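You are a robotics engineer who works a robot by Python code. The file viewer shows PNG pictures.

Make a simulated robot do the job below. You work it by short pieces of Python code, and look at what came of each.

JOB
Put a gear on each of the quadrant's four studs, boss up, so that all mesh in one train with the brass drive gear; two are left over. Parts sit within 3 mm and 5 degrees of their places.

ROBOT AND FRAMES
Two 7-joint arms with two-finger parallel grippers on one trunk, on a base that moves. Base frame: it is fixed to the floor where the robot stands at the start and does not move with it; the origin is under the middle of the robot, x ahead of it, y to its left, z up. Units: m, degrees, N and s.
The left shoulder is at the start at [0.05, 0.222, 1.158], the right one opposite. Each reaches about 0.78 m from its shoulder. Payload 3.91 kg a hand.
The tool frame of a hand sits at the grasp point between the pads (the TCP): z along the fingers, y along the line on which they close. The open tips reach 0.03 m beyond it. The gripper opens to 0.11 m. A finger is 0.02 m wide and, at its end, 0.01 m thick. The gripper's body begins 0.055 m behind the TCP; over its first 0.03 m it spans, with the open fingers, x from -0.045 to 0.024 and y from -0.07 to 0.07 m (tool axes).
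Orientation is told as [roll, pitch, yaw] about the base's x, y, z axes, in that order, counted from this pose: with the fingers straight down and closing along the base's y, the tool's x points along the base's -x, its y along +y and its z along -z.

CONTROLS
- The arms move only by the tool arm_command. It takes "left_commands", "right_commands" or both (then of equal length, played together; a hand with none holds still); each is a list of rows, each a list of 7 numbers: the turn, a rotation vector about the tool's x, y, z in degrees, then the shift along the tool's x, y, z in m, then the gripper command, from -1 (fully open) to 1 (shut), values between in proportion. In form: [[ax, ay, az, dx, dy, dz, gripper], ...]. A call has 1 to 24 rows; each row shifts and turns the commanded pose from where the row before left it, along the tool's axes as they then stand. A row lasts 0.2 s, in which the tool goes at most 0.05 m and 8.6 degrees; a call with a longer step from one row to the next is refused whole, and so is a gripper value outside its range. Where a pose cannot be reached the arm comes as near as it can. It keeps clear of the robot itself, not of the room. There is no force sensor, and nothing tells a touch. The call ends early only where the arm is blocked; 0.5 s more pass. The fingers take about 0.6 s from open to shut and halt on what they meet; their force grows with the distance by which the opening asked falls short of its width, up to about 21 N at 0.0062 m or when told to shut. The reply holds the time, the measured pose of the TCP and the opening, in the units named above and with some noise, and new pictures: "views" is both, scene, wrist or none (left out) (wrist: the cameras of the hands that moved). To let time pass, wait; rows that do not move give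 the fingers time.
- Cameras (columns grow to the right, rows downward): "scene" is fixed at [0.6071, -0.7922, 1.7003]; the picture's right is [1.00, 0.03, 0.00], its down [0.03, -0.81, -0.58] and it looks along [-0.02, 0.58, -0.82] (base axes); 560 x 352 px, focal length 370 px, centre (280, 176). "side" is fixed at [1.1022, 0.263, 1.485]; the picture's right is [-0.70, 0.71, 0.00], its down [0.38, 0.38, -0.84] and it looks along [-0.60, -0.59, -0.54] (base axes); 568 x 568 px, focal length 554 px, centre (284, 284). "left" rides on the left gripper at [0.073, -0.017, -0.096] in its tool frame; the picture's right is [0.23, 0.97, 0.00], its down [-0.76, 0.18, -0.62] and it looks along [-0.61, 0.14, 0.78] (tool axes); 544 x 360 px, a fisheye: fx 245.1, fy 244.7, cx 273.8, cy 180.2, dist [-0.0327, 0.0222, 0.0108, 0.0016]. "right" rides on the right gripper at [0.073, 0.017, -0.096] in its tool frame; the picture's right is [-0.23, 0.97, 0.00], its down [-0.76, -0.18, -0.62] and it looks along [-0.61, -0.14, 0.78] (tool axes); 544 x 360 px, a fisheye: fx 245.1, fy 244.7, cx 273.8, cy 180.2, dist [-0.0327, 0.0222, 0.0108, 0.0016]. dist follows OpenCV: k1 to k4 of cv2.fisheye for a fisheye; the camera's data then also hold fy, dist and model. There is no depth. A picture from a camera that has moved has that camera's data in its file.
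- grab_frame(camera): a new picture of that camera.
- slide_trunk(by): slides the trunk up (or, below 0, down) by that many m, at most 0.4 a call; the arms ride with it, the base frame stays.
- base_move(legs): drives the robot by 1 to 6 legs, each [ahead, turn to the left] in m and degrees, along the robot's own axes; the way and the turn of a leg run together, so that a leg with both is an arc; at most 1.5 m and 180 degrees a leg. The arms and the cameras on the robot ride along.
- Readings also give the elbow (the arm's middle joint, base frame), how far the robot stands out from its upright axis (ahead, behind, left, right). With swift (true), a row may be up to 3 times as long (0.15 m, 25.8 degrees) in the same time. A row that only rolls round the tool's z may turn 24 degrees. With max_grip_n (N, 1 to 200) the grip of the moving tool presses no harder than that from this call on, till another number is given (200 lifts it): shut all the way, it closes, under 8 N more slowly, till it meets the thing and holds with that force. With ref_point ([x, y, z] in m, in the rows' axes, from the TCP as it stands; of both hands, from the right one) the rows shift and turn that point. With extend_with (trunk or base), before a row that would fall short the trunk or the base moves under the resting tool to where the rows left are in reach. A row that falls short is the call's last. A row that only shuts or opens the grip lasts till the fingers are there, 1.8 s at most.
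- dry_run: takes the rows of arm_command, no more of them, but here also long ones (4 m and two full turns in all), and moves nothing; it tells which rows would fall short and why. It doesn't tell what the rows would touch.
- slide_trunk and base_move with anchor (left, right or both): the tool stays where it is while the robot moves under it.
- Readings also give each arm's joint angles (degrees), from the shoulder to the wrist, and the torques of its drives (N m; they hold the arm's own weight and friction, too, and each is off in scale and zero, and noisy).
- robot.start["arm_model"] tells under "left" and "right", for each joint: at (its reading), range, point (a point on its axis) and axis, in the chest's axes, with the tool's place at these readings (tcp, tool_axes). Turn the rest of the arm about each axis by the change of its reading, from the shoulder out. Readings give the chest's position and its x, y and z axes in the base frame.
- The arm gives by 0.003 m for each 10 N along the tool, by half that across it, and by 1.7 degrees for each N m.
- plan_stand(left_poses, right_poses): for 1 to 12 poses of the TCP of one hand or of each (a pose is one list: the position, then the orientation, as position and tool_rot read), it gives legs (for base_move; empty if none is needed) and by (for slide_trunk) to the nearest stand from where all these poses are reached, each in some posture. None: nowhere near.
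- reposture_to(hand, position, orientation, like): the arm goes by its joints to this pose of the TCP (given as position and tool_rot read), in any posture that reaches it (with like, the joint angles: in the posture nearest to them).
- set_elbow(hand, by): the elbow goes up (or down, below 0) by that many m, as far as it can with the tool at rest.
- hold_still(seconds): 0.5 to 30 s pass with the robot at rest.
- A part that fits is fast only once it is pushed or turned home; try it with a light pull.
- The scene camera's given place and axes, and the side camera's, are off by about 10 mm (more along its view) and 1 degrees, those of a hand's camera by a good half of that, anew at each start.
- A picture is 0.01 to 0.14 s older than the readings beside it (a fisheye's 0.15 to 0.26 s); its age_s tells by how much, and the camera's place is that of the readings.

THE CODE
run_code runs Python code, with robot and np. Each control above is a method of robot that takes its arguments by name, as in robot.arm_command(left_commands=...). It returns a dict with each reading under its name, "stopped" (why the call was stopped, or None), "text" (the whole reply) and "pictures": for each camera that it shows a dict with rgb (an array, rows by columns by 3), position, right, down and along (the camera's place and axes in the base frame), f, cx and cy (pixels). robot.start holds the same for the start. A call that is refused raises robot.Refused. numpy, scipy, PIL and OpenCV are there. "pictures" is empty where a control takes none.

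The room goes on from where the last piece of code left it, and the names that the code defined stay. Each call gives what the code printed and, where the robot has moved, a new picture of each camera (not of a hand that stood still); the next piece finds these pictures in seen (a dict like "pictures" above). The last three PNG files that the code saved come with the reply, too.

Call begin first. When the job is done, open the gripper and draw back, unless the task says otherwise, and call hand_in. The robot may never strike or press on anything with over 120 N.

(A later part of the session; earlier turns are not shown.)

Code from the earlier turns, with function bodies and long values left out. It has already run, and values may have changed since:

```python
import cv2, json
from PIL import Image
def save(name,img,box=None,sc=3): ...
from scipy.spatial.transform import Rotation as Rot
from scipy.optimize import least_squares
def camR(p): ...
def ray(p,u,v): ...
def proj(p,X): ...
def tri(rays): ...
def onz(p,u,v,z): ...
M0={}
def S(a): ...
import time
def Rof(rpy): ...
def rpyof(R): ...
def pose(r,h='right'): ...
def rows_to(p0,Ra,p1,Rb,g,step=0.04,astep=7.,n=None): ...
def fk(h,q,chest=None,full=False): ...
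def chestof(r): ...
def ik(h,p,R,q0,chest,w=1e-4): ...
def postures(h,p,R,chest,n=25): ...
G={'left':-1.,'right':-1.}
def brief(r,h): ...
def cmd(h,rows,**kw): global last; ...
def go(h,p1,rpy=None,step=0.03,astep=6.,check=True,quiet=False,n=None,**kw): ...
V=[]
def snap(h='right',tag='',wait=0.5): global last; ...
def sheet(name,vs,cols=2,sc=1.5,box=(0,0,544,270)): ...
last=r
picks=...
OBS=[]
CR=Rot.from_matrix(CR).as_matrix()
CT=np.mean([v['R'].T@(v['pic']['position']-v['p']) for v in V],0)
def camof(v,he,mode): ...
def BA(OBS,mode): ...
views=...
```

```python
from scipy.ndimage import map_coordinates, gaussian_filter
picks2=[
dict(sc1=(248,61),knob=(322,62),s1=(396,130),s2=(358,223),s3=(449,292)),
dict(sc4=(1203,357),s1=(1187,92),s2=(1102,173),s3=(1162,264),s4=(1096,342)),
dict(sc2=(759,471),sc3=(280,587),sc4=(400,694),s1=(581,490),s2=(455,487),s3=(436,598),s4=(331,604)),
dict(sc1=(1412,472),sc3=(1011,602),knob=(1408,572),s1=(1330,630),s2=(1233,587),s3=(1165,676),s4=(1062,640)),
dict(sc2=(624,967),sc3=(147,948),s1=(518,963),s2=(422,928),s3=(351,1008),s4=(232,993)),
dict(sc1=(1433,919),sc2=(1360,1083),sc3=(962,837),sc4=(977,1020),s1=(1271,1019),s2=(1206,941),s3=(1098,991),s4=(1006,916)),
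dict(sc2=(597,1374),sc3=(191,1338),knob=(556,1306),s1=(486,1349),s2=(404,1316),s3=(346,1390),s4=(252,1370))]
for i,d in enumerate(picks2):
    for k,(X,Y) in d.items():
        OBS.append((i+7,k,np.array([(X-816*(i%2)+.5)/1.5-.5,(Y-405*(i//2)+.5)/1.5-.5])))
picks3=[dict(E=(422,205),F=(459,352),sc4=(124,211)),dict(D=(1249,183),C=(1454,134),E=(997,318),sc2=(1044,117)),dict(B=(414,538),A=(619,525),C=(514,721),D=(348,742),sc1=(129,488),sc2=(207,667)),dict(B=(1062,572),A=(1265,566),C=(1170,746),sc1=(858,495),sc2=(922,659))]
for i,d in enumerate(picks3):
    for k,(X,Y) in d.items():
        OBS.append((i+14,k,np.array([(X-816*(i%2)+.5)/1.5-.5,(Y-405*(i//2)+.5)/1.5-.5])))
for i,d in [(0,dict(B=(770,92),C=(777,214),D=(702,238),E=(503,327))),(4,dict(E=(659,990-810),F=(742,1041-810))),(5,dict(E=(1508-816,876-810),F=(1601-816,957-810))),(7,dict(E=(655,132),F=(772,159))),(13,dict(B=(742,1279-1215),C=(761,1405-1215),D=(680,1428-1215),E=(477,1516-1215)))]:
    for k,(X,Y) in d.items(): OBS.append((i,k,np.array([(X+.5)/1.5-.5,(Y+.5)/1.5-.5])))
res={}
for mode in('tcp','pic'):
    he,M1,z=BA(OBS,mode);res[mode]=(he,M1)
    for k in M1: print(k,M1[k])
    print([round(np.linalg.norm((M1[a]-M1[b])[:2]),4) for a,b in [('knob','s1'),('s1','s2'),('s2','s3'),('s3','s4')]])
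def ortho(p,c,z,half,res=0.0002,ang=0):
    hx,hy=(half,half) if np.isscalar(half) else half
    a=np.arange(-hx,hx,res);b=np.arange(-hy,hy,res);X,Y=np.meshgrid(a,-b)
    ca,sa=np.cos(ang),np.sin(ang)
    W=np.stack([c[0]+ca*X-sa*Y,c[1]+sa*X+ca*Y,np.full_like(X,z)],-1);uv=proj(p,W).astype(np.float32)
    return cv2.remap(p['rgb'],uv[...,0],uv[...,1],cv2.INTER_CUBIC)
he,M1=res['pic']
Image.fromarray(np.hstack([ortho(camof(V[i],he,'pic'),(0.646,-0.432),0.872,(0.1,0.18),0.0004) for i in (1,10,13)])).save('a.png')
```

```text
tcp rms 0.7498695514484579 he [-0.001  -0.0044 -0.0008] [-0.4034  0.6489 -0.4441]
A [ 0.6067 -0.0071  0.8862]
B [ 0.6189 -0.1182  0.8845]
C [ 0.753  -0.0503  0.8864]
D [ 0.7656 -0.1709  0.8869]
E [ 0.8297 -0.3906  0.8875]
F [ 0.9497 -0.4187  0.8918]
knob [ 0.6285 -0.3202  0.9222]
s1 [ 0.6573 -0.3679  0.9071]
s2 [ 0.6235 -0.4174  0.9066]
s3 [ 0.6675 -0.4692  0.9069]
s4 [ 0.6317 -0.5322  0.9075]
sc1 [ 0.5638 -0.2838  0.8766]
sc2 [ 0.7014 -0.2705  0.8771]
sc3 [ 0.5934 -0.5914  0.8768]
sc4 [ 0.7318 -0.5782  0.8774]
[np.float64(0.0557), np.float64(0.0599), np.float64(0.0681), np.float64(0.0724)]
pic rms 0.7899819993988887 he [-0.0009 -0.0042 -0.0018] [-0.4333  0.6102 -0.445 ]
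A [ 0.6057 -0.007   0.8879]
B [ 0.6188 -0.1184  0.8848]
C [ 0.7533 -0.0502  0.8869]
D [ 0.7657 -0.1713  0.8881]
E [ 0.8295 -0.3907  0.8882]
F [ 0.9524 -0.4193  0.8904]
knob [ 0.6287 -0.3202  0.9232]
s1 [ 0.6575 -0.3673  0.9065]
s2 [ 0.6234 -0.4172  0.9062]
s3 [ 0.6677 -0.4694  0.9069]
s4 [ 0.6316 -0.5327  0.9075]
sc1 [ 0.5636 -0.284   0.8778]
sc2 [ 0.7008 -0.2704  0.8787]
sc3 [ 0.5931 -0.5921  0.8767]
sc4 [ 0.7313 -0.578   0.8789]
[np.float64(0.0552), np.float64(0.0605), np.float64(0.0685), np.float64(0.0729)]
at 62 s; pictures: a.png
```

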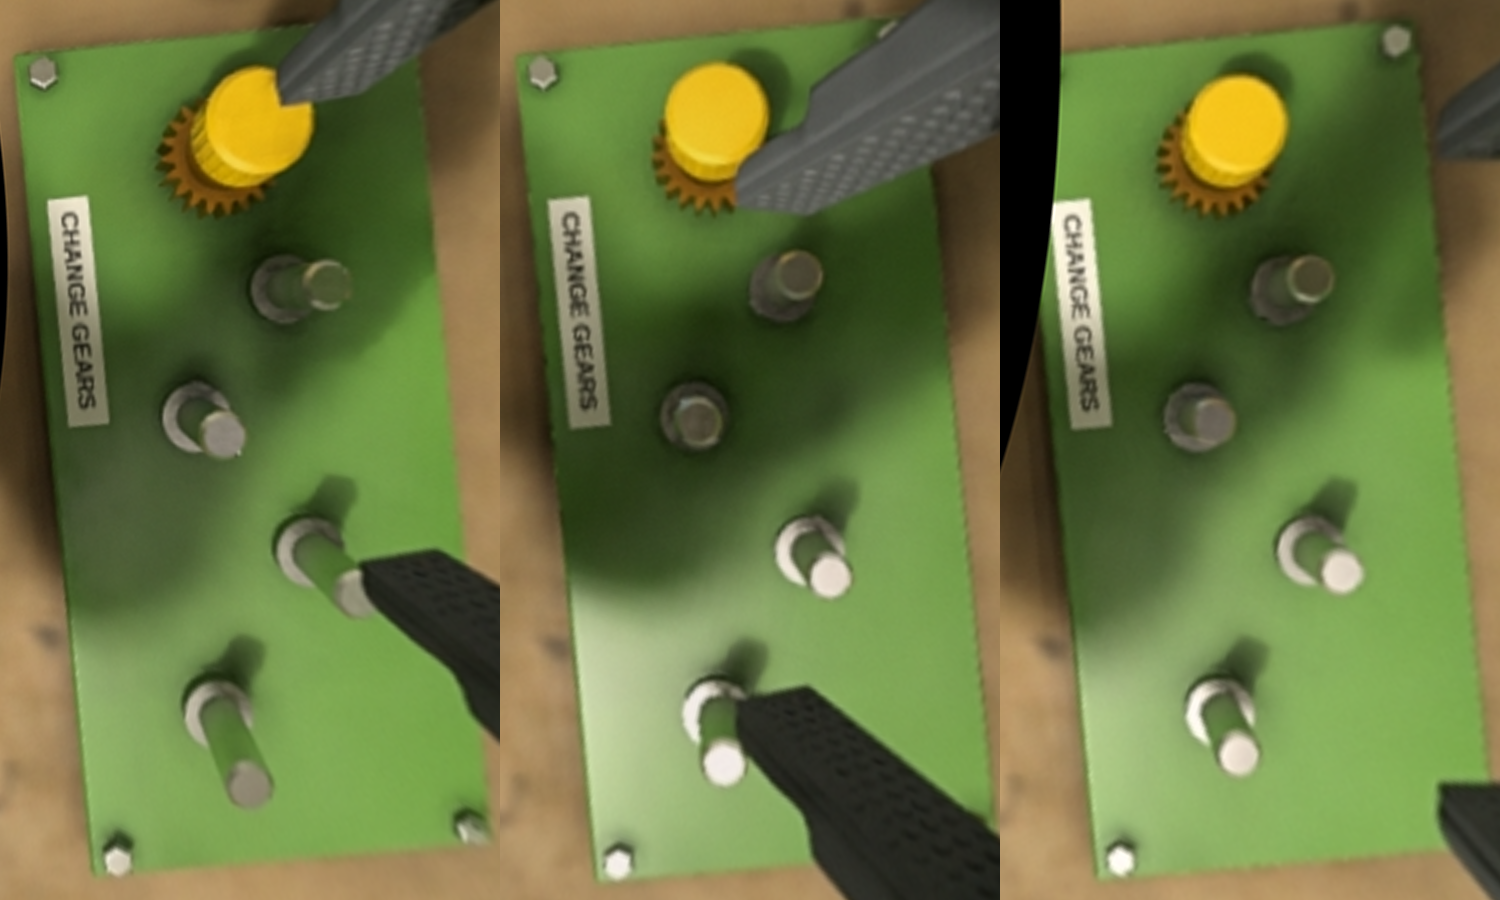

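```python
MASK=np.ones((360,544),np.uint8)
cv2.fillPoly(MASK,[np.array([(85,275),(122,238),(145,186),(172,152),(188,152),(199,180),(178,252),(412,215),(360,152),(360,116),(385,116),(402,137),(418,139),(452,196),(475,205),(500,290),(500,360),(60,360)],np.int32)],0)
yy,xx=np.mgrid[:360,:544];MASK[np.hypot(xx-273.8,yy-180.2)>266]=0;MASK[:4]=0
PN=['cx','cy','ang','hx','hy','zp','lx','ly','lhx','lhy','s1x','s1y','s2x','s2y','s3x','s3y','s4x','s4y','zs','rs','zw','rw','kx','ky','zk','rk']
M1=res['tcp'][1]
mp=dict(cx=0.6475,cy=-0.431,ang=np.radians(5.5),hx=0.0795,hy=0.165,zp=0.872,lx=-0.0645,ly=0.062,lhx=0.008,lhy=0.046,zs=0.9062,rs=0.007,zw=0.875,rw=0.012,kx=M1['knob'][0],ky=M1['knob'][1],zk=0.921,rk=0.016)
for k in('s1','s2','s3','s4'): mp[k+'x'],mp[k+'y']=M1[k][:2]
def curves(m):
    out={}
    ca,sa=np.cos(m['ang']),np.sin(m['ang']);A=np.array([[ca,sa],[-sa,ca]]);c=np.array([m['cx'],m['cy']])
    def rect(name,o,hx,hy,z,nx,ny,mar):
        Pp=[];N=[]
        for sg in(-1,1):
            t=np.linspace(-1,1,ny)*(hy-mar);Pp.append(np.c_[np.full(ny,sg*hx),t]);N.append(np.tile([sg,0],(ny,1)))
            t=np.linspace(-1,1,nx)*(hx-mar);Pp.append(np.c_[t,np.full(nx,sg*hy)]);N.append(np.tile([0,sg],(nx,1)))
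        Pp=(np.vstack(Pp)+o)@A+c;N=np.vstack(N)@A
        out[name]=(np.c_[Pp,np.full(len(Pp),z)],np.c_[N,np.zeros(len(N))])
    rect('plate',np.zeros(2),m['hx'],m['hy'],m['zp'],14,28,0.018)
    rect('label',np.array([m['lx'],m['ly']]),m['lhx'],m['lhy'],m['zp']+0.0003,4,14,0.003)
    def circ(name,x,y,z,r,n):
        a=np.arange(n)*2*np.pi/n;N=np.c_[np.cos(a),np.sin(a),np.zeros(n)];out[name]=(np.array([x,y,z])+r*N,N)
    for k in('s1','s2','s3','s4'):
        circ(k,m[k+'x'],m[k+'y'],m['zs'],m['rs'],20);circ('w'+k,m[k+'x'],m[k+'y'],m['zw'],m['rw'],24)
    circ('knob',m['kx'],m['ky'],m['zk'],m['rk'],36)
    return out
def search(img,uv,n2,rad,chan=None,pol=0):
    t=np.arange(-rad-0.75,rad+0.751,0.25);tn=np.c_[-n2[:,1],n2[:,0]]
    prof=0
    for o in(-0.8,0,0.8):
        Q=uv[:,None,:]+t[None,:,None]*n2[:,None,:]+o*tn[:,None,:]
        prof=prof+np.stack([map_coordinates(img[...,c],[Q[...,1],Q[...,0]],order=3,mode='nearest',prefilter=False) for c in range(img.shape[2])],-1)/3
    g=prof[:,4:]-prof[:,:-4];tt=t[2:-2]
    g=np.linalg.norm(g,axis=-1) if chan is None else pol*(g@np.array(chan))
    j=np.argmax(g,1);ok=(j>0)&(j<g.shape[1]-1);j=np.clip(j,1,g.shape[1]-2);i=np.arange(len(j))
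    a,b,c=g[i,j-1],g[i,j],g[i,j+1];den=a-2*b+c;d=tt[j]+0.25*np.where(den<-1e-9,0.5*(a-c)/np.minimum(den,-1e-9),0)
    return d,b,ok
def find_edges(cam,m,rad,mask=MASK):
    img=cam['rgb'].astype(float);out=[]
    for name,(X,N) in curves(m).items():
        uv=proj(cam,X);tg=proj(cam,X+1e-4*np.c_[-N[:,1],N[:,0],N[:,2]])-uv;n2=np.c_[tg[:,1],-tg[:,0]];n2/=np.linalg.norm(n2,axis=1)[:,None]
        n2*=np.sign(np.sum(n2*(proj(cam,X+1e-4*N)-uv),1))[:,None]
        vd=cam['position']-X;vd/=np.linalg.norm(vd,axis=1)[:,None];face=np.sum(vd*N,1)
        ok=(uv[:,0]>3)&(uv[:,0]<540)&(uv[:,1]>3)&(uv[:,1]<356)
        ui=np.clip(uv.round().astype(int),0,[543,359]);ok&=mask[ui[:,1],ui[:,0]]>0
        if name=='plate': ok&=face<-0.05;d,b,o=search(img,uv,n2,rad,(1,-1,0),1);th=4
        elif name=='label': d,b,o=search(img,uv,n2,rad,(.4,.2,.4),-1);th=10
        elif name=='knob': ok&=face<0.03;d,b,o=search(img,uv,n2,rad,(1,0,0),-1);th=12
        elif name[0]=='w': ok&=face>-0.03;d,b,o=search(img,uv,n2,rad,(.5,0,.5),-1);th=6
        else: ok&=face<0.03;d,b,o=search(img,uv,n2,rad,(.5,0,.5),-1);th=6
        ok&=o&(b>th);idx=np.where(ok)[0]
        if len(idx): out.append((name,idx,uv[idx]+d[idx,None]*n2[idx],n2[idx]))
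    return out
def mkcam(pic,t,Rc):
    p=dict(pic);p['position']=t;p['right'],p['down'],p['along']=Rc.T;return p
def pert(cam,d):
    Rc=camR(cam);return mkcam(cam,cam['position']+d[:3],Rot.from_rotvec(d[3:6]).as_matrix()@Rc)
def dpose(a,b): return np.r_[a['position']-b['position'],Rot.from_matrix(camR(a)@camR(b).T).as_rotvec()]
def edge_res(cam,cv,E): 
    return np.concatenate([np.sum((proj(cam,cv[n][0][i])-q)*n2,1) for n,i,q,n2 in E]) if E else np.zeros(0)
he=res['tcp'][0].copy();NV=18
cams=[camof(V[i],he,'tcp') for i in range(NV)]
pn=['sc1','sc2','sc3','sc4','A','B','C','D','E','F'];PX=np.array([M1[k] for k in pn])
def fullBA(rad,sp=0.0008,sr=np.radians(0.2)):
    global he,cams,mp,PX,EE
    EE=[find_edges(cams[i],mp,rad) for i in range(NV)]
    x0=np.r_[he,[mp[k] for k in PN],PX.ravel(),np.zeros(6*NV)];nP=len(PN)
    sig=np.r_[[sp]*3,[sr]*3]
    def un(x): return x[:6],dict(zip(PN,x[6:6+nP])),x[6+nP:6+nP+30].reshape(-1,3),x[6+nP+30:].reshape(-1,6)
    def fv(i,h,cv,X,d):
        c=pert(cams[i],d);e=edge_res(c,cv,EE[i])/0.4;e=np.sign(e)*np.sqrt(2*np.log1p(e*e/2))
        o=[(proj(c,X[pn.index(k)])-uv)/0.5 for j,k,uv in OBS if j==i and k in pn]
        return np.concatenate([e,*o,dpose(c,camof(V[i],h,'tcp'))/sig,dpose(c,camof(V[i],h,'pic'))/sig])
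    def f(x):
        h,m,X,D=un(x);cv=curves(m);return np.concatenate([fv(i,h,cv,X,D[i]) for i in range(NV)])
    h,m,X,D=un(x0);cv=curves(m);ls=[len(fv(i,h,cv,X,D[i])) for i in range(NV)];of=np.r_[0,np.cumsum(ls)]
    Sp=np.zeros((of[-1],len(x0)),bool);Sp[:,:6+nP+30]=1
    for i in range(NV): Sp[of[i]:of[i+1],6+nP+30+6*i:6+nP+36+6*i]=1
    x=x0.copy()
    for it in range(4):
        r0=f(x);J=np.zeros(Sp.shape);ng=6+nP+30
        for j in range(ng):
            y=x.copy();y[j]+=1e-6;J[:,j]=(f(y)-r0)/1e-6
        for j in range(6):
            y=x.copy();y[ng+j::6]+=1e-6;J[:,ng+j::6]=((f(y)-r0)/1e-6)[:,None]*Sp[:,ng+j::6]
        H=J.T@J+np.eye(len(x))*1e2;x=x-np.linalg.solve(H,J.T@r0)
    he,mp,PX,D=un(x);cams=[pert(cams[i],D[i]) for i in range(NV)]
    cv=curves(mp);e=np.concatenate([edge_res(cams[i],cv,EE[i]) for i in range(NV)])
    print('n',len(e),'med',np.median(abs(e)),'he',he[:3],np.degrees(he[3:]),'sd',np.sqrt(np.diag(np.linalg.inv(H)))[:6])
t0=time.time()
for rad in (4,3,2,1.5): fullBA(rad)
print(time.time()-t0,{k:round(float(v),4) for k,v in mp.items()});print(dict(zip(pn,PX)))
ST={k:np.array([mp[k+'x'],mp[k+'y']]) for k in('k','s1','s2','s3','s4')}
print([round(np.linalg.norm(ST[a]-ST[b]),4) for a,b in [('k','s1'),('s1','s2'),('s2','s3'),('s3','s4')]])
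u=np.r_[[1000]*3,[57.3]*3]
for i in range(NV): print(i,(dpose(cams[i],camof(V[i],he,'tcp'))*u).round(2),(dpose(cams[i],camof(V[i],he,'pic'))*u).round(2))
def overlay(cam,sets,box,sc):
    im=cv2.resize(cam['rgb'][box[1]:box[3],box[0]:box[2]],None,fx=sc,fy=sc,interpolation=cv2.INTER_CUBIC)
    for X,col in sets:
        for q in (proj(cam,X) if np.shape(X)[-1]==3 else X):
            if np.all(np.abs(q)<2000): cv2.circle(im,tuple(int(round(a)) for a in (q-box[:2]+.5)*sc-.5),1,col,-1)
    return im
Image.fromarray(np.vstack([overlay(cams[i],[(X,(255,0,0)) for X,N in curves(mp).values()],np.array((110,0,510,210)),3.5) for i in (2,10)])).save('a.png')
```

```text
n 2697 med 0.16927417561441124 he [-0.0008 -0.0032 -0.0003] [-0.2979  0.7423 -0.4063] sd [0.0003 0.0005 0.0007 0.0008 0.0011 0.0012]
n 2676 med 0.16106281222522023 he [-0.0008 -0.0032 -0.0003] [-0.3004  0.7537 -0.4192] sd [0.0003 0.0005 0.0007 0.0008 0.0011 0.0012]
n 2668 med 0.1573845877983419 he [-0.0008 -0.0032 -0.0004] [-0.2974  0.7482 -0.4181] sd [0.0003 0.0005 0.0007 0.0008 0.0011 0.0012]
n 2631 med 0.15320058711450385 he [-0.0008 -0.0031 -0.0004] [-0.2947  0.7456 -0.4062] sd [0.0003 0.0005 0.0007 0.0008 0.0011 0.0012]
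47.27247738838196 {'cx': 0.6484, 'cy': -0.4303, 'ang': 0.0958, 'hx': 0.0793, 'hy': 0.1637, 'zp': 0.8751, 'lx': -0.0638, 'ly': 0.0599, 'lhx': 0.0081, 'lhy': 0.0451, 's1x': 0.6582, 's1y': -0.3679, 's2x': 0.6244, 's2y': -0.4172, 's3x': 0.6683, 's3y': -0.4687, 's4x': 0.6329, 's4y': -0.5313, 'zs': 0.909, 'rs': 0.0079, 'zw': 0.8813, 'rw': 0.013, 'kx': 0.6296, 'ky': -0.32, 'zk': 0.9243, 'rk': 0.0159}
{'sc1': array([ 0.5652, -0.2839,  0.8776]), 'sc2': array([ 0.7023, -0.2701,  0.8786]), 'sc3': array([ 0.5948, -0.5901,  0.878 ]), 'sc4': array([ 0.7321, -0.5765,  0.8795]), 'A': array([ 0.6073, -0.007 ,  0.8877]), 'B': array([ 0.6202, -0.1178,  0.8856]), 'C': array([ 0.7543, -0.0504,  0.8868]), 'D': array([ 0.7664, -0.1713,  0.8886]), 'E': array([ 0.8303, -0.3909,  0.8886]), 'F': array([ 0.9494, -0.419 ,  0.8936])}
[np.float64(0.0557), np.float64(0.0598), np.float64(0.0677), np.float64(0.0719)]
0 [ 0.63 -1.06 -0.65 -0.02 -0.13 -0.1 ] [-0.07 -0.25  0.24 -0.04 -0.19 -0.03]
1 [ 0.34  0.2   0.16 -0.08 -0.08 -0.04] [ 0.81 -0.4   1.25 -0.15 -0.07  0.04]
2 [-0.17  0.27 -0.32 -0.01 -0.16  0.04] [-0.17  0.24 -1.12  0.05  0.   -0.01]
3 [-0.26  1.38  1.11  0.07 -0.16 -0.04] [ 0.46  0.03  0.04  0.15 -0.23 -0.09]
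4 [ 0.44  0.15  0.39  0.1  -0.14  0.  ] [ 0.59 -1.1   0.9   0.13 -0.15 -0.06]
5 [-0.23 -0.71 -0.67  0.08 -0.1   0.07] [ 0.27  0.48 -0.1   0.09 -0.05  0.07]
6 [-0.12 -0.36  0.62  0.3  -0.18 -0.14] [ 0.4   0.79 -0.57  0.17 -0.06 -0.13]
7 [-0.19  0.13 -0.33  0.29 -0.25 -0.07] [-0.48 -0.28  0.75  0.24 -0.1  -0.12]
8 [ 0.33  0.3   0.35  0.09 -0.08  0.14] [-0.09 -0.13 -0.3   0.09  0.02  0.22]
9 [-0.85  0.49  0.09 -0.05 -0.02  0.09] [-1.02 -0.5   0.26  0.14 -0.09  0.  ]
10 [ 0.14 -0.07 -1.08  0.03 -0.05  0.06] [-0.36 -0.08 -0.29  0.03 -0.08  0.01]
11 [ 0.13 -0.22 -1.04 -0.01 -0.25  0.05] [-0.44  0.36 -0.15  0.02 -0.22 -0.09]
12 [ 0.54 -0.26  0.15 -0.05 -0.07  0.07] [ 0.73 -0.17 -0.12 -0.14 -0.05  0.11]
13 [ 0.1   0.99  0.43  0.08 -0.09 -0.06] [-0.07  0.16  0.77  0.08 -0.02 -0.09]
14 [-0.1  -0.26  0.53 -0.13  0.17 -0.1 ] [ 0.08  0.5  -0.25 -0.05  0.08 -0.03]
15 [-0.09 -0.82 -0.76 -0.18 -0.07  0.03] [-0.07 -0.27 -0.84 -0.19  0.04  0.01]
16 [ 0.01  0.56  0.59 -0.12 -0.19  0.01] [-0.03  0.85 -0.77 -0.16 -0.16 -0.08]
17 [-0.61 -0.22  0.47 -0.17 -0.01  0.12] [ 0.18 -0.11  0.48 -0.22 -0.03  0.09]
at 62 s; pictures: a.png
```

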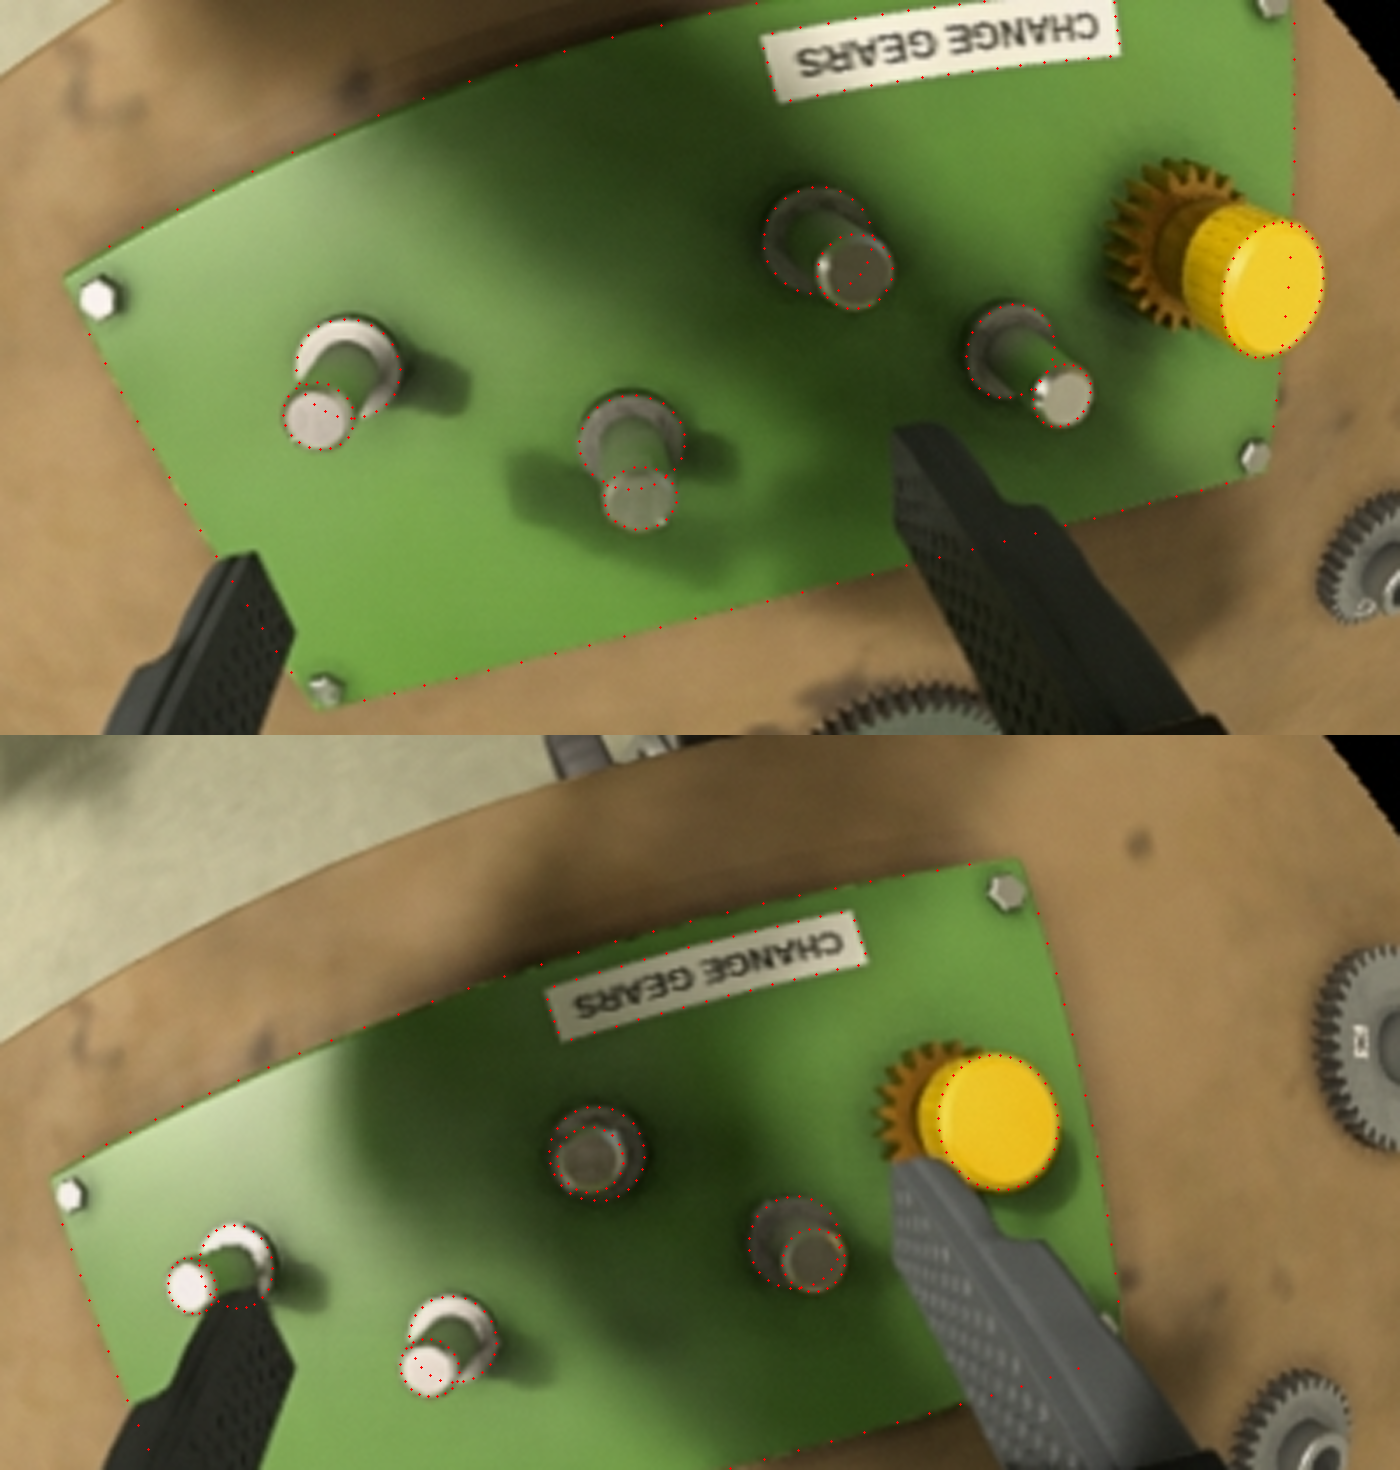

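```python
GP=dict(zip(pn,PX));NT=dict(A=24,B=36,C=40,D=28,E=44,F=32,k=20)
def circle(c,z,r,n=48):
    a=np.arange(n)*2*np.pi/n;return np.c_[c[0]+r*np.cos(a),c[1]+r*np.sin(a),np.full(n,z)]
def samp(cam,X):
    uv=proj(cam,X);g=cam['rgb'].astype(float)
    return np.stack([map_coordinates(g[...,c],[uv[...,1],uv[...,0]],order=1,mode='nearest') for c in range(3)],-1)
ims=[]
for k,i in [('B',16),('B',17),('A',17),('A',16),('D',15),('E',14)]:
    c=GP[k];uv=proj(cams[i],c).astype(int);box=np.array([uv[0]-60,max(uv[1]-68,0),uv[0]+60,max(uv[1]-68,0)+120])
    ims.append(overlay(cams[i],[(circle(c,0.8875,0.0085),(255,0,0)),(circle(c,0.8875,0.014),(0,255,0)),(circle(c,0.8715,0.014),(0,255,255)),(circle(c,0.8715,NT[k]*0.001+0.002,90),(255,0,0)),(circle(c,0.8595,NT[k]*0.001+0.002,90),(0,0,255))],box,4.5))
Image.fromarray(np.vstack([np.hstack(ims[:3]),np.hstack(ims[3:])])).save('a.png')
```

```text
at 62 s; pictures: a.png
```

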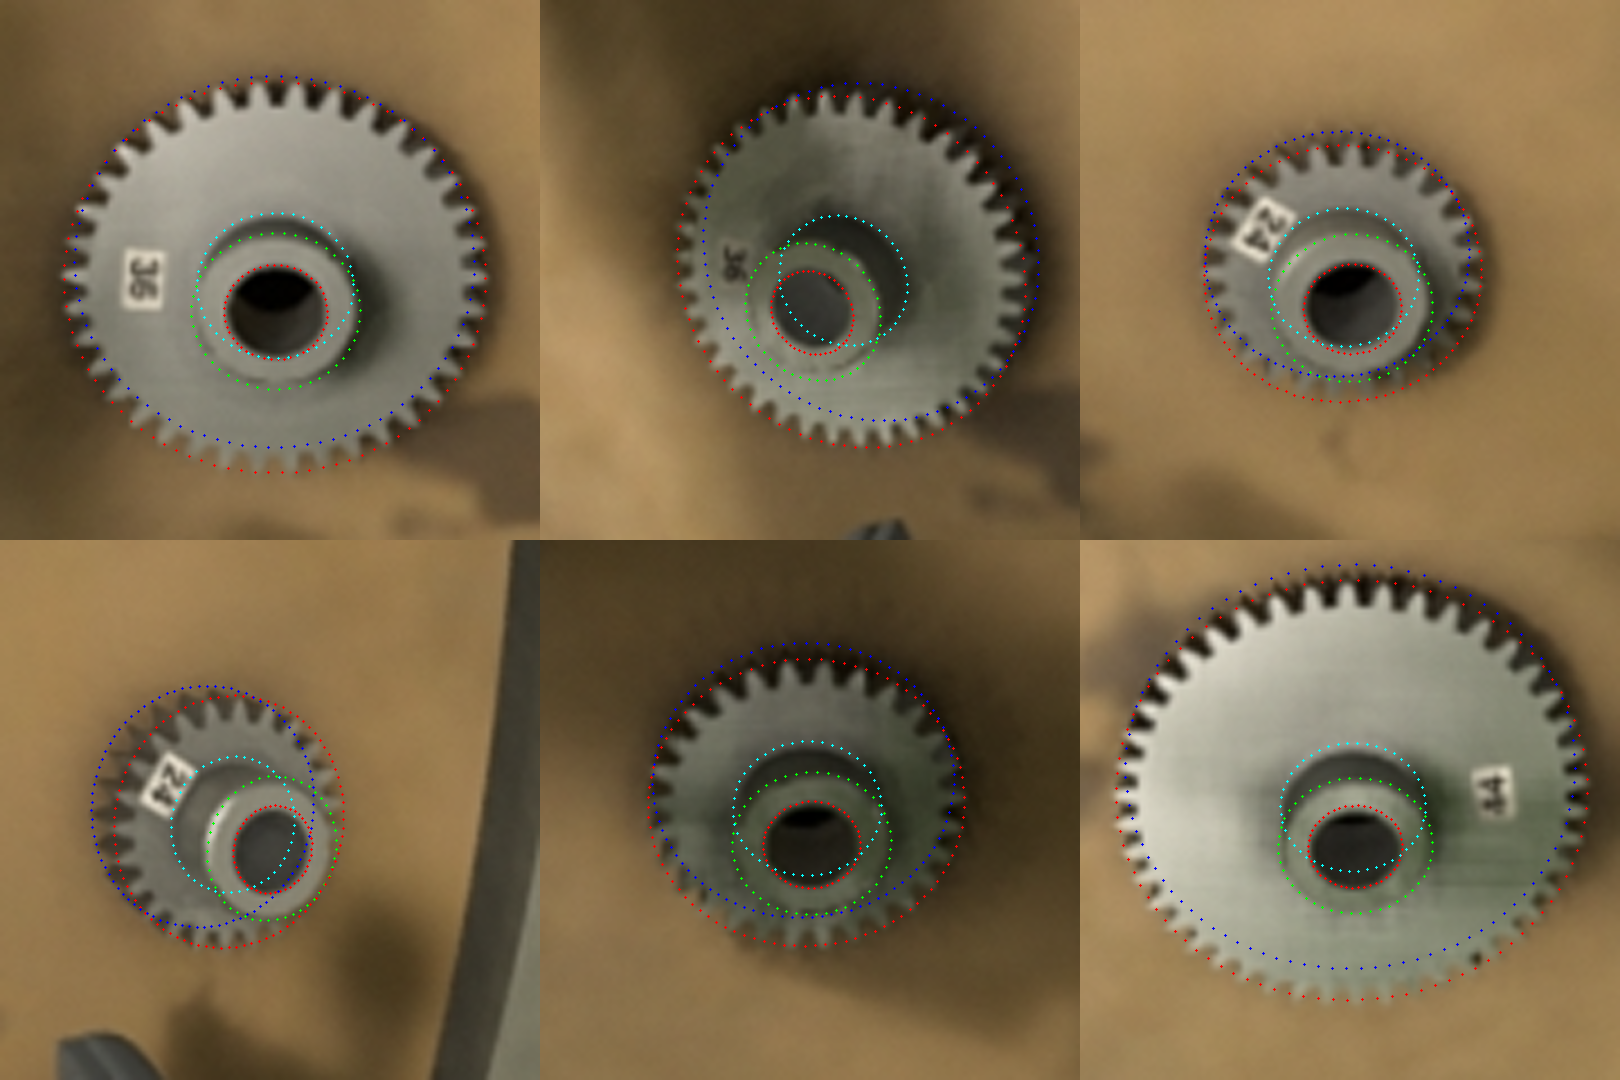

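```python
def rays_px(cam,u,v):
    x=(u-cam['cx'])/cam['f'];y=(v-cam['cy'])/cam.get('fy',cam['f'])
    if cam.get('model')=='fisheye':
        td=np.maximum(np.hypot(x,y),1e-9);k=cam['dist'];t=td.copy()
        for i in range(8): t=t-(t*(1+k[0]*t**2+k[1]*t**4+k[2]*t**6+k[3]*t**8)-td)/(1+3*k[0]*t**2+5*k[1]*t**4+7*k[2]*t**6+9*k[3]*t**8)
        d=np.stack([x/td*np.sin(t),y/td*np.sin(t),np.cos(t)],-1)
    else: d=np.stack([x,y,np.ones_like(x)],-1)
    return d@camR(cam).T
SH=dict(ad=0.0019,de=0.0025,wt=0.0007,wr=0.002,T=0.011,H=0.016,rb=0.00825,rB=0.0135,bl=0.6)
def gearR(g): return Rot.from_rotvec([g[3],g[4],0]).as_matrix()@Rot.from_rotvec([0,0,g[5]]).as_matrix()
def sdist(xy,N,sh):
    r=np.hypot(xy[...,0],xy[...,1]);th=np.arctan2(xy[...,1],xy[...,0]);p=2*np.pi/N
    t=np.abs((th+p/2)%p-p/2)*r;rp=N*0.001;ra=rp+sh['ad'];rf=rp-sh['de']
    sl=(sh['wr']-sh['wt'])/(ra-rf);fl=(sh['wt']+(ra-r)*sl-t)/np.hypot(1,sl)
    return np.maximum(rf-r,np.minimum(fl,ra-r))
def hit(cam,D,g,z):
    Rg=gearR(g);o=(cam['position']-g[:3])@Rg;d=D@Rg;s_=(z-o[2])/d[:,2];return o[:2]+d[:,:2]*s_[:,None]
class GearFit:
    # g = centre of the toothed disc's top face (3), tilt about x,y, phase of a tooth
    def __init__(s,cam,g,N,mask=None,bore=True,teeth=True,sh=SH,keep=None,stud=False):
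        s.cam,s.N,s.sh=cam,N,sh
        m=np.ones(cam['rgb'].shape[:2],bool) if mask is None else mask>0
        uv=proj(cam,circle(g,g[2],N*0.001+0.008));lo=np.maximum(uv.min(0)-12,0).astype(int);hi=(uv.max(0)+12).astype(int)
        b=np.zeros_like(m);b[lo[1]:hi[1],lo[0]:hi[0]]=1;v,u=np.nonzero(m&b)
        D=rays_px(cam,u.astype(float),v.astype(float));xy=hit(cam,D,g,0);r=np.hypot(*xy.T);th=np.arctan2(xy[:,1],xy[:,0])
        occ=np.zeros(len(r),bool)
        for z in np.linspace(0,sh['H'],5): occ|=np.hypot(*hit(cam,D,g,z).T)<sh['rB']+0.0015
        sel=(r>N*0.001-0.0048)&(r<N*0.001+0.0038)&~occ&teeth
        if keep is not None: sel&=keep(D,xy@gearR(g)[:2,:2].T)
        img=cam['rgb'].astype(float);s.px=np.linalg.norm(cam['position']-g[:3])/cam['f']
        s.D=D[sel];s.I=img[v[sel],u[sel]];s.sec=((th[sel]+np.pi)/(2*np.pi)*(N//2)).astype(int)%(N//2);s.uv=np.c_[u[sel],v[sel]]
        xy=hit(cam,D,g,sh['H']);r=np.hypot(*xy.T);th=np.arctan2(xy[:,1],xy[:,0]);sel=(abs(r-sh['rb'])<0.0022)&bore
        s.Db=D[sel];s.Ib=img[v[sel],u[sel]];s.secb=((th[sel]+np.pi)/(2*np.pi)*10).astype(int)%10
    def reg(s,A,I,sec):
        if len(I)==0: return np.zeros(0)
        n=sec.max()+1;k=A.shape[1];H=np.zeros((n,k,k));B=np.zeros((n,k,3))
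        np.add.at(H,sec,A[:,:,None]*A[:,None,:]);np.add.at(B,sec,A[:,:,None]*I[:,None,:])
        C=np.linalg.solve(H+np.diag([1e-6]+[0.05]*(k-1)),B);e=I-np.einsum('nk,nkc->nc',A,C[sec])
        mu=B[:,0]/np.maximum(H[:,0,0],1)[:,None];var=np.bincount(sec,np.mean((I-mu[sec])**2,1),n)/np.maximum(H[:,0,0],1)
        return (e/np.sqrt(var[sec]+60)[:,None]).ravel()
    def res(s,g,sh=None):
        sh=sh or s.sh;w=sh['bl']*s.px;f=lambda d:0.5+0.5*np.tanh(d/(1.6*w))
        d0=sdist(hit(s.cam,s.D,g,0),s.N,sh);d1=d0
        for z in np.linspace(0,-sh['T'],9)[1:]: d1=np.maximum(d1,sdist(hit(s.cam,s.D,g,z),s.N,sh))
        e1=s.reg(np.c_[np.ones(len(d0)),f(d0),f(d1)],s.I,s.sec)
        db=sh['rb']-np.hypot(*hit(s.cam,s.Db,g,sh['H']).T)
        return np.r_[e1,1.5*s.reg(np.c_[np.ones(len(db)),f(db)],s.Ib,s.secb)]
def fitgear(cam,g,N,free=(0,1,2,5),scan=True,iters=2,**kw):
    g=np.array(g,float);free=list(free)
    for it in range(iters):
        F=GearFit(cam,g,N,**kw)
        if scan and it==0:
            ph=g[5]+(np.arange(12)/12-.5)*2*np.pi/N;g[5]=ph[np.argmin([np.sum(F.res(np.r_[g[:5],a])**2) for a in ph])]
        sc_=np.array([1e-3]*3+[.03,.03,.03])[free]
        def f(x):
            h=g.copy();h[free]+=x*sc_;return F.res(h)
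        z=least_squares(f,np.zeros(len(free)),diff_step=None,jac=lambda x:np.stack([(f(x+0.02*e)-f(x-0.02*e))/0.04 for e in np.eye(len(x))],1),max_nfev=20,ftol=1e-5);g[free]+=z.x*sc_
    return g,np.sqrt(np.mean(z.fun**2))
def outline(g,N,sh=SH,z=0):
    p=2*np.pi/N;rp=N*.001;ra=rp+sh['ad'];rf=rp-sh['de'];Q=[]
    for i in range(N):
        for r_,t in [(rf,-sh['wr']),(rp,-(sh['wr']+sh['wt'])/2),(ra,-sh['wt']),(ra,sh['wt']),(rp,(sh['wr']+sh['wt'])/2),(rf,sh['wr'])]:
            a=i*p+t/r_;Q.append([r_*np.cos(a),r_*np.sin(a),z])
    return np.array(Q)@gearR(g).T+g[:3]
def gsets(g,N,sh=SH):
    Rg=gearR(g);return [(outline(g,N,sh),(255,0,0)),(circle((0,0),sh['H'],sh['rb'],24)@Rg.T+g[:3],(0,255,0)),(circle((0,0),sh['H'],sh['rB'],36)@Rg.T+g[:3],(0,255,255))]
L_=[('B',16),('B',17),('A',17),('A',16),('D',15),('E',14),('C',15),('E',7),('E',4)];gs=[]
for k,i in L_:
    g,e=fitgear(cams[i],[*GP[k][:2],0.8715,0,0,0],NT[k],mask=MASK);gs.append(g);print(k,i,g[:3],np.degrees(g[5])%(360/NT[k]),e)
for rep in range(2):
    Fs=[GearFit(cams[i],g,NT[k],mask=MASK) for (k,i),g in zip(L_,gs)];keys=['ad','de','wt','wr','T','H','rb','bl'];ks=np.array([1e-3]*7+[1])
    def f(x):
        sh=dict(SH);sh.update({k:SH[k]+a*b for k,a,b in zip(keys,x[:8],ks)});d=x[8:].reshape(-1,4)
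        return np.concatenate([F.res(g+np.array([a[0]*1e-3,a[1]*1e-3,a[2]*1e-3,0,0,a[3]*.03]),sh) for F,g,a in zip(Fs,gs,d)]+[np.array([(g[2]+a[2]*1e-3-0.872)/0.0004 for g,a in zip(gs,d)])])
    x=np.zeros(8+4*len(gs))
    for it in range(3):
        r0=f(x);J=np.stack([(f(x+0.02*e)-r0)/0.02 for e in np.eye(len(x))],1);x-=np.linalg.solve(J.T@J+np.eye(len(x)),J.T@r0)
    SH.update({k:SH[k]+a*b for k,a,b in zip(keys,x[:8],ks)});gs=[g+np.array([a[0]*1e-3,a[1]*1e-3,a[2]*1e-3,0,0,a[3]*.03]) for g,a in zip(gs,x[8:].reshape(-1,4))]
    print({k:round(float(v),5) for k,v in SH.items()})
ims=[]
for (k,i),g in zip(L_,gs):
    print(k,i,g[:3],np.degrees(g[5])%(360/NT[k]))
    uv=proj(cams[i],GP[k]).astype(int);box=np.array([uv[0]-60,max(uv[1]-68,0),uv[0]+60,max(uv[1]-68,0)+120]);ims.append(overlay(cams[i],gsets(g,NT[k]),box,4.5))
Image.fromarray(np.vstack([np.hstack(ims[:3]),np.hstack(ims[3:6])])).save('a.png')
```

```text
B 16 [ 0.6199 -0.1177  0.8727] 2.523123803733994 0.28182354578441776
B 17 [ 0.6189 -0.1175  0.8731] 2.5765172974761628 0.29185326080148727
A 17 [ 0.6065 -0.0074  0.8725] 5.6771387738310475 0.4493750157940237
A 16 [ 0.6079 -0.0071  0.8715] 5.558471688932056 0.3492159572159248
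D 15 [ 0.7665 -0.1714  0.872 ] 8.399016164286916 0.38476640886639685
E 14 [ 0.8304 -0.391   0.8732] 7.356426221190368 0.29409632511517053
C 15 [ 0.754  -0.0507  0.8722] 8.563461349899876 0.2574167709157522
E 7 [ 0.8307 -0.3911  0.8737] 7.284108280408307 0.31325352299686826
E 4 [ 0.8305 -0.3906  0.874 ] 7.321360285069205 0.3467574841975204
{'ad': 0.00202, 'de': 0.00216, 'wt': 0.00075, 'wr': 0.00198, 'T': 0.01143, 'H': 0.01512, 'rb': 0.00812, 'rB': 0.0135, 'bl': 0.48453}
{'ad': 0.00202, 'de': 0.00216, 'wt': 0.00076, 'wr': 0.00198, 'T': 0.01148, 'H': 0.01512, 'rb': 0.00811, 'rB': 0.0135, 'bl': 0.48447}
B 16 [ 0.6202 -0.1177  0.8718] 2.5110698927788127
B 17 [ 0.6192 -0.1179  0.8723] 2.587758834928363
A 17 [ 0.6067 -0.0073  0.8721] 5.713917440468005
A 16 [ 0.608  -0.007   0.8715] 5.592427508947012
D 15 [ 0.7668 -0.1714  0.8718] 8.442547408451745
E 14 [ 0.8309 -0.3913  0.8722] 7.340411069635044
C 15 [ 0.7543 -0.0502  0.8715] 8.587405514608157
E 7 [ 0.8316 -0.3912  0.8723] 7.293120331271925
E 4 [ 0.8315 -0.391   0.873 ] 7.352382467346619
at 62 s; pictures: a.png
```

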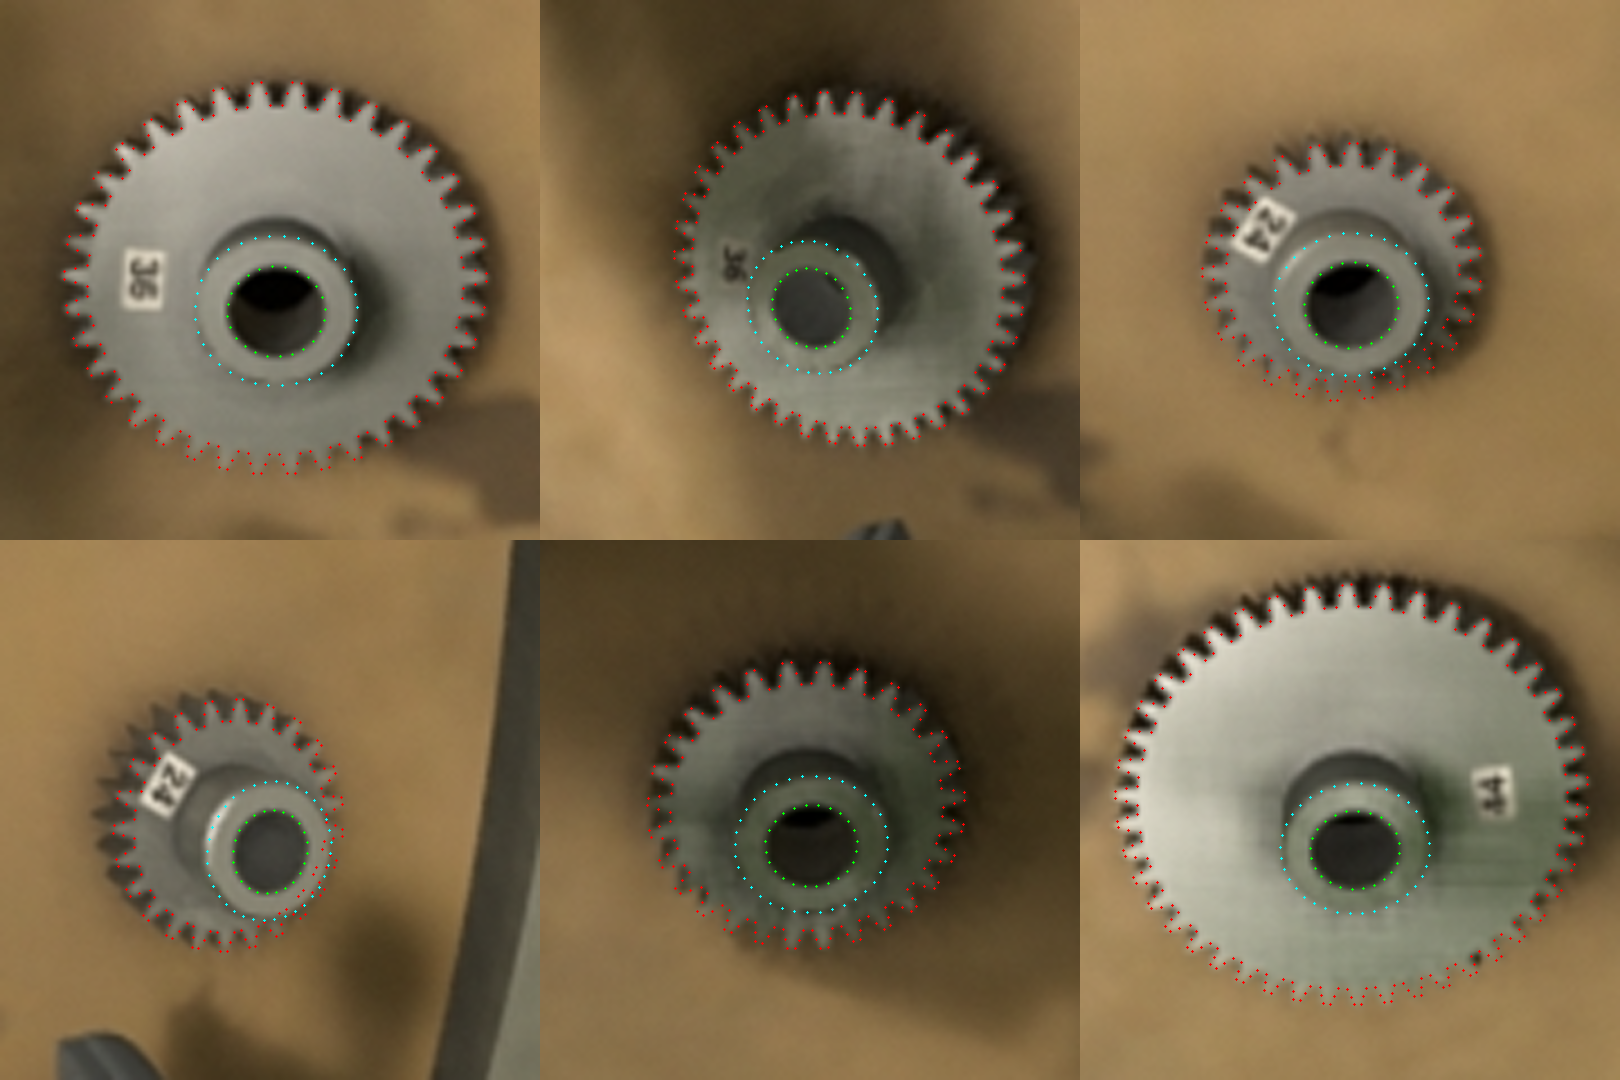

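```python
def knobmask(cam,mask=None):
    m=(np.ones((360,544),np.uint8) if mask is None else mask.copy())
    uv=proj(cam,np.vstack([circle(ST['k'],z,0.0172) for z in(0.905,0.926)]))
    cv2.fillConvexPoly(m,cv2.convexHull(uv.round().astype(np.int32)),0);return m
ims=[];dg=[]
for i in (0,1,2,6,7,11,12,13):
    out=[]
    for N in (18,20,22):
        g,e=fitgear(cams[i],[*ST['k'],0.893,0,0,0],N,free=(2,5),mask=knobmask(cams[i],MASK),bore=False);out.append(round(e,3))
        if N==20: g20=g
    g=g20;dg.append(g);print(i,g[:3],np.degrees(g[5])%18,out)
    uv=proj(cams[i],g[:3]).astype(int);y0=max(uv[1]-35,0);ims.append(overlay(cams[i],gsets(g,20)[:1],np.array([uv[0]-35,y0,uv[0]+35,y0+70]),5))
Image.fromarray(np.vstack([np.hstack(ims[:4]),np.hstack(ims[4:])])).save('a.png')
def avgcam(v):
    a=camof(v,he,'tcp');b=camof(v,he,'pic');return pert(a,0.5*dpose(b,a))
# true camera in the tool frame
CTt=CT+CR@he[:3];CRt=CR@Rot.from_rotvec(he[3:]).as_matrix();print(CTt,CRt)
def toolof(cam):
    R=camR(cam)@CRt.T;return cam['position']-R@CTt,R
go('right',[0.62,-0.1177,0.95],[0,0,0]);v=snap();cam=avgcam(v)
g,e=fitgear(cam,gs[0],36,mask=MASK);print(g,e,toolof(cam)[0])
```

```text
0 [ 0.6296 -0.32    0.8938] 5.761964147894915 [np.float64(0.414), np.float64(0.318), np.float64(0.505)]
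1 [ 0.6296 -0.32    0.8937] 5.621655287519493 [np.float64(0.449), np.float64(0.335), np.float64(0.526)]
2 [ 0.6296 -0.32    0.8933] 5.778119151419584 [np.float64(0.605), np.float64(0.479), np.float64(0.646)]
6 [ 0.6296 -0.32    0.8928] 5.883482804412293 [np.float64(0.744), np.float64(0.341), np.float64(0.527)]
7 [ 0.6296 -0.32    0.8933] 5.810637270784117 [np.float64(0.577), np.float64(0.313), np.float64(0.522)]
11 [ 0.6296 -0.32    0.8932] 5.621416181418541 [np.float64(0.551), np.float64(0.408), np.float64(0.545)]
12 [ 0.6296 -0.32    0.8936] 5.5035991217872215 [np.float64(0.461), np.float64(0.289), np.float64(0.517)]
13 [ 0.6296 -0.32    0.8937] 5.8765056428075395 [np.float64(0.426), np.float64(0.321), np.float64(0.509)]
[ 0.0751  0.0169 -0.0943] [[-0.2149 -0.7603 -0.6129]
 [ 0.9766 -0.1712 -0.1302]
 [-0.0059 -0.6266  0.7793]]
right [0.6222, -0.1199, 0.9509] [0.3, -0.5, 0.0] w 0.11 q [96.8, 11.4, -100.9, 90.4, -83.6, 80.2, -93.4] chest z 1.1548  
[ 0.6192 -0.1171  0.8722  0.      0.      0.0452] 0.28075322819488935 [ 0.6224 -0.1198  0.9509]
at 64 s; pictures: scene, right, side, a.png
```

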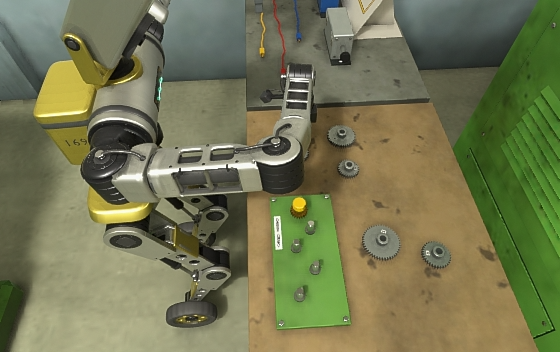

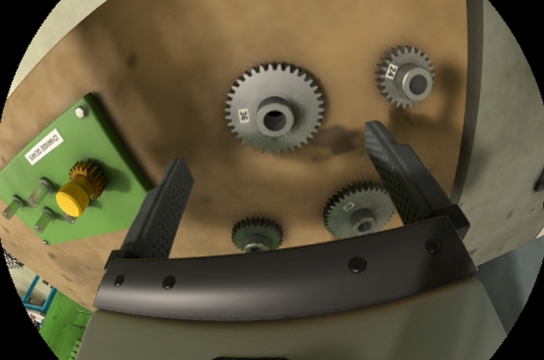

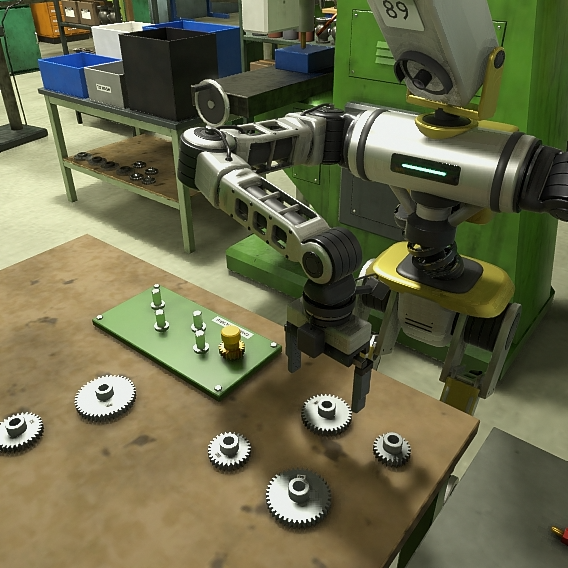

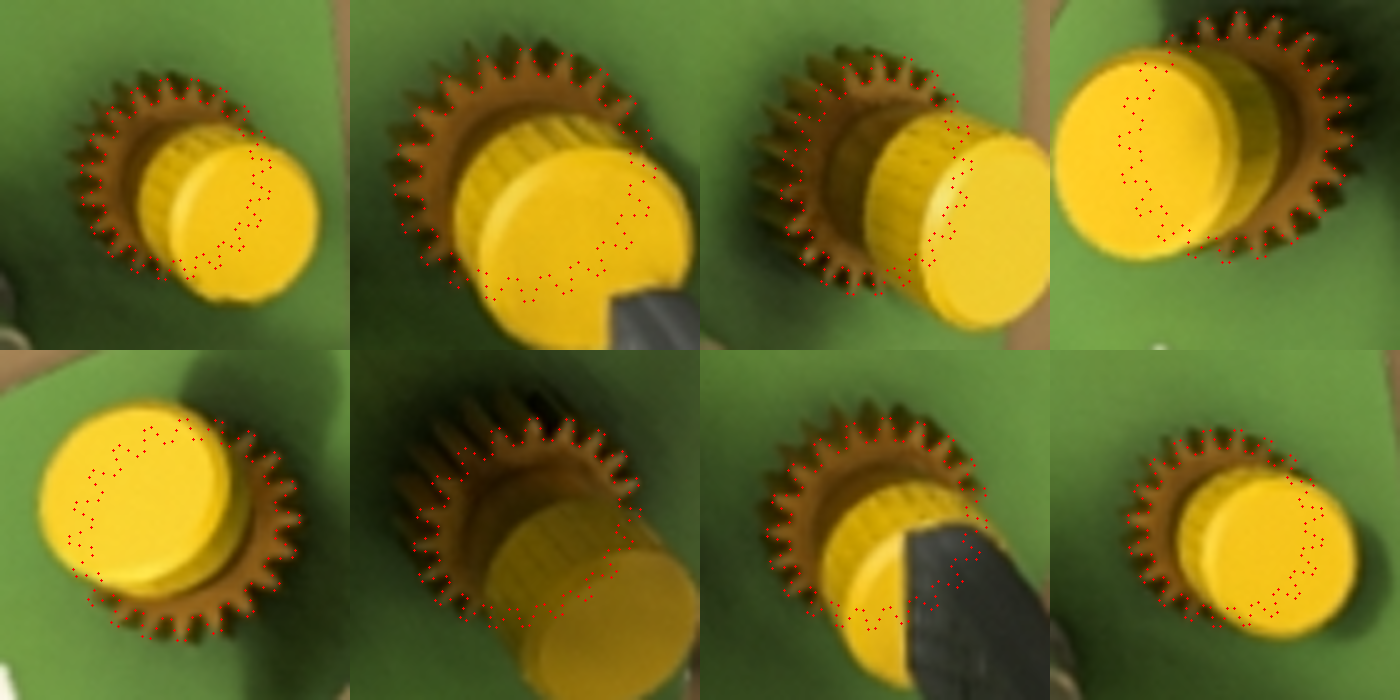

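```python
PH={'k':np.radians(5.72)}
def gw(w): return float(np.clip(1-2*w/0.11,-1,1))
def grip(w=None,val=None,n=3,**kw):
    G['right']=gw(w) if val is None else val
    r=cmd('right',[[0,0,0,0,0,0,G['right']]]*n,**kw);brief(r,'right');return r
def rel(d,Rn=None,rv=None,step=0.02,n=None,Rcur=None,quiet=False,**kw):
    # shift by d (base axes) and turn by rv (base axes, deg) from the commanded pose
    R=pose(last)[1] if Rcur is None else Rcur
    R1=R if rv is None else Rot.from_rotvec(rv,degrees=True).as_matrix()@R
    r=cmd('right',rows_to(np.zeros(3),R,np.array(d,float),R1,G['right'],step,5.,n),**kw)
    if not quiet: brief(r,'right')
    return r
def level(R,yaw=None):
    y=rpyof(R)[2] if yaw is None else yaw
    return Rot.from_matrix(Rof([0,0,y])@R.T).as_rotvec(degrees=True)
def fingersets(w,cam):
    p,R=toolof(cam);Q=[]
    for sg in(-1,1):
        for x in(-0.01,0.01): Q+=[[x,sg*w/2,z] for z in np.linspace(-0.02,0.03,11)]
        Q+=[[x,sg*w/2,0.03] for x in np.linspace(-0.01,0.01,9)]
    return [(np.array(Q)@R.T+p,(255,255,0))]
im0=overlay(cam,fingersets(0.11,cam),np.array([150,60,430,260]),4)
grip(0.05)
p,R=toolof(cam)
rel([g[0]-p[0],g[1]-p[1],0.925-p[2]],rv=level(R,0));v=snap();cam=avgcam(v)
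def fingermask(w,cam,mar=0.001):
    p,R=toolof(cam);m=np.ones((360,544),np.uint8)
    for sg in(-1,1):
        Q=[[x*hx,sg*y,z] for z,hx,t in[(0.031,0.010,0.010),(0.0,0.012,0.02),(-0.055,0.013,0.022)] for x in(-1,1) for y in(w/2-mar,w/2+t+mar)]
        cv2.fillConvexPoly(m,cv2.convexHull(proj(cam,np.array(Q)@R.T+p).round().astype(np.int32)),0)
    cv2.fillPoly(m,[np.array([(85,262),(178,250),(412,213),(475,200),(500,290),(500,360),(60,360)],np.int32)],0)
    m[np.hypot(xx-273.8,yy-180.2)>266]=0;m[:4]=0
    return m
fm=fingermask(0.05,cam)
g,e=fitgear(cam,g,36,mask=fm);p,R=toolof(cam);print(g,e,p,rpyof(R),'in tool',R.T@(g[:3]-p))
Image.fromarray(im0).save('a.png')
c2=dict(cam);c2['rgb']=(cam['rgb']*(0.75+0.25*fm[...,None])).astype(np.uint8)
Image.fromarray(overlay(c2,fingersets(0.05,cam)+gsets(g,36),np.array([150,50,430,260]),4)).save('b.png')
```

```text
right [0.6225, -0.1198, 0.9511] [0.2, -0.4, 0.1] w 0.05 q [96.8, 11.3, -100.9, 90.2, -83.5, 80.3, -93.5] chest z 1.1548  
right [0.6212, -0.1171, 0.9241] [-0.4, 0.4, 0.2] w 0.05 q [94.2, 10.1, -102.6, 89.0, -85.3, 78.6, -93.3] chest z 1.1549  
[ 0.6196 -0.1175  0.8716  0.      0.      0.0437] 0.3147873040738748 [ 0.6206 -0.1173  0.9243] [-0.3533  0.259   0.1722] in tool [0.0007 0.0002 0.0527]
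at 66 s; pictures: scene, right, side, a.png, b.png
```

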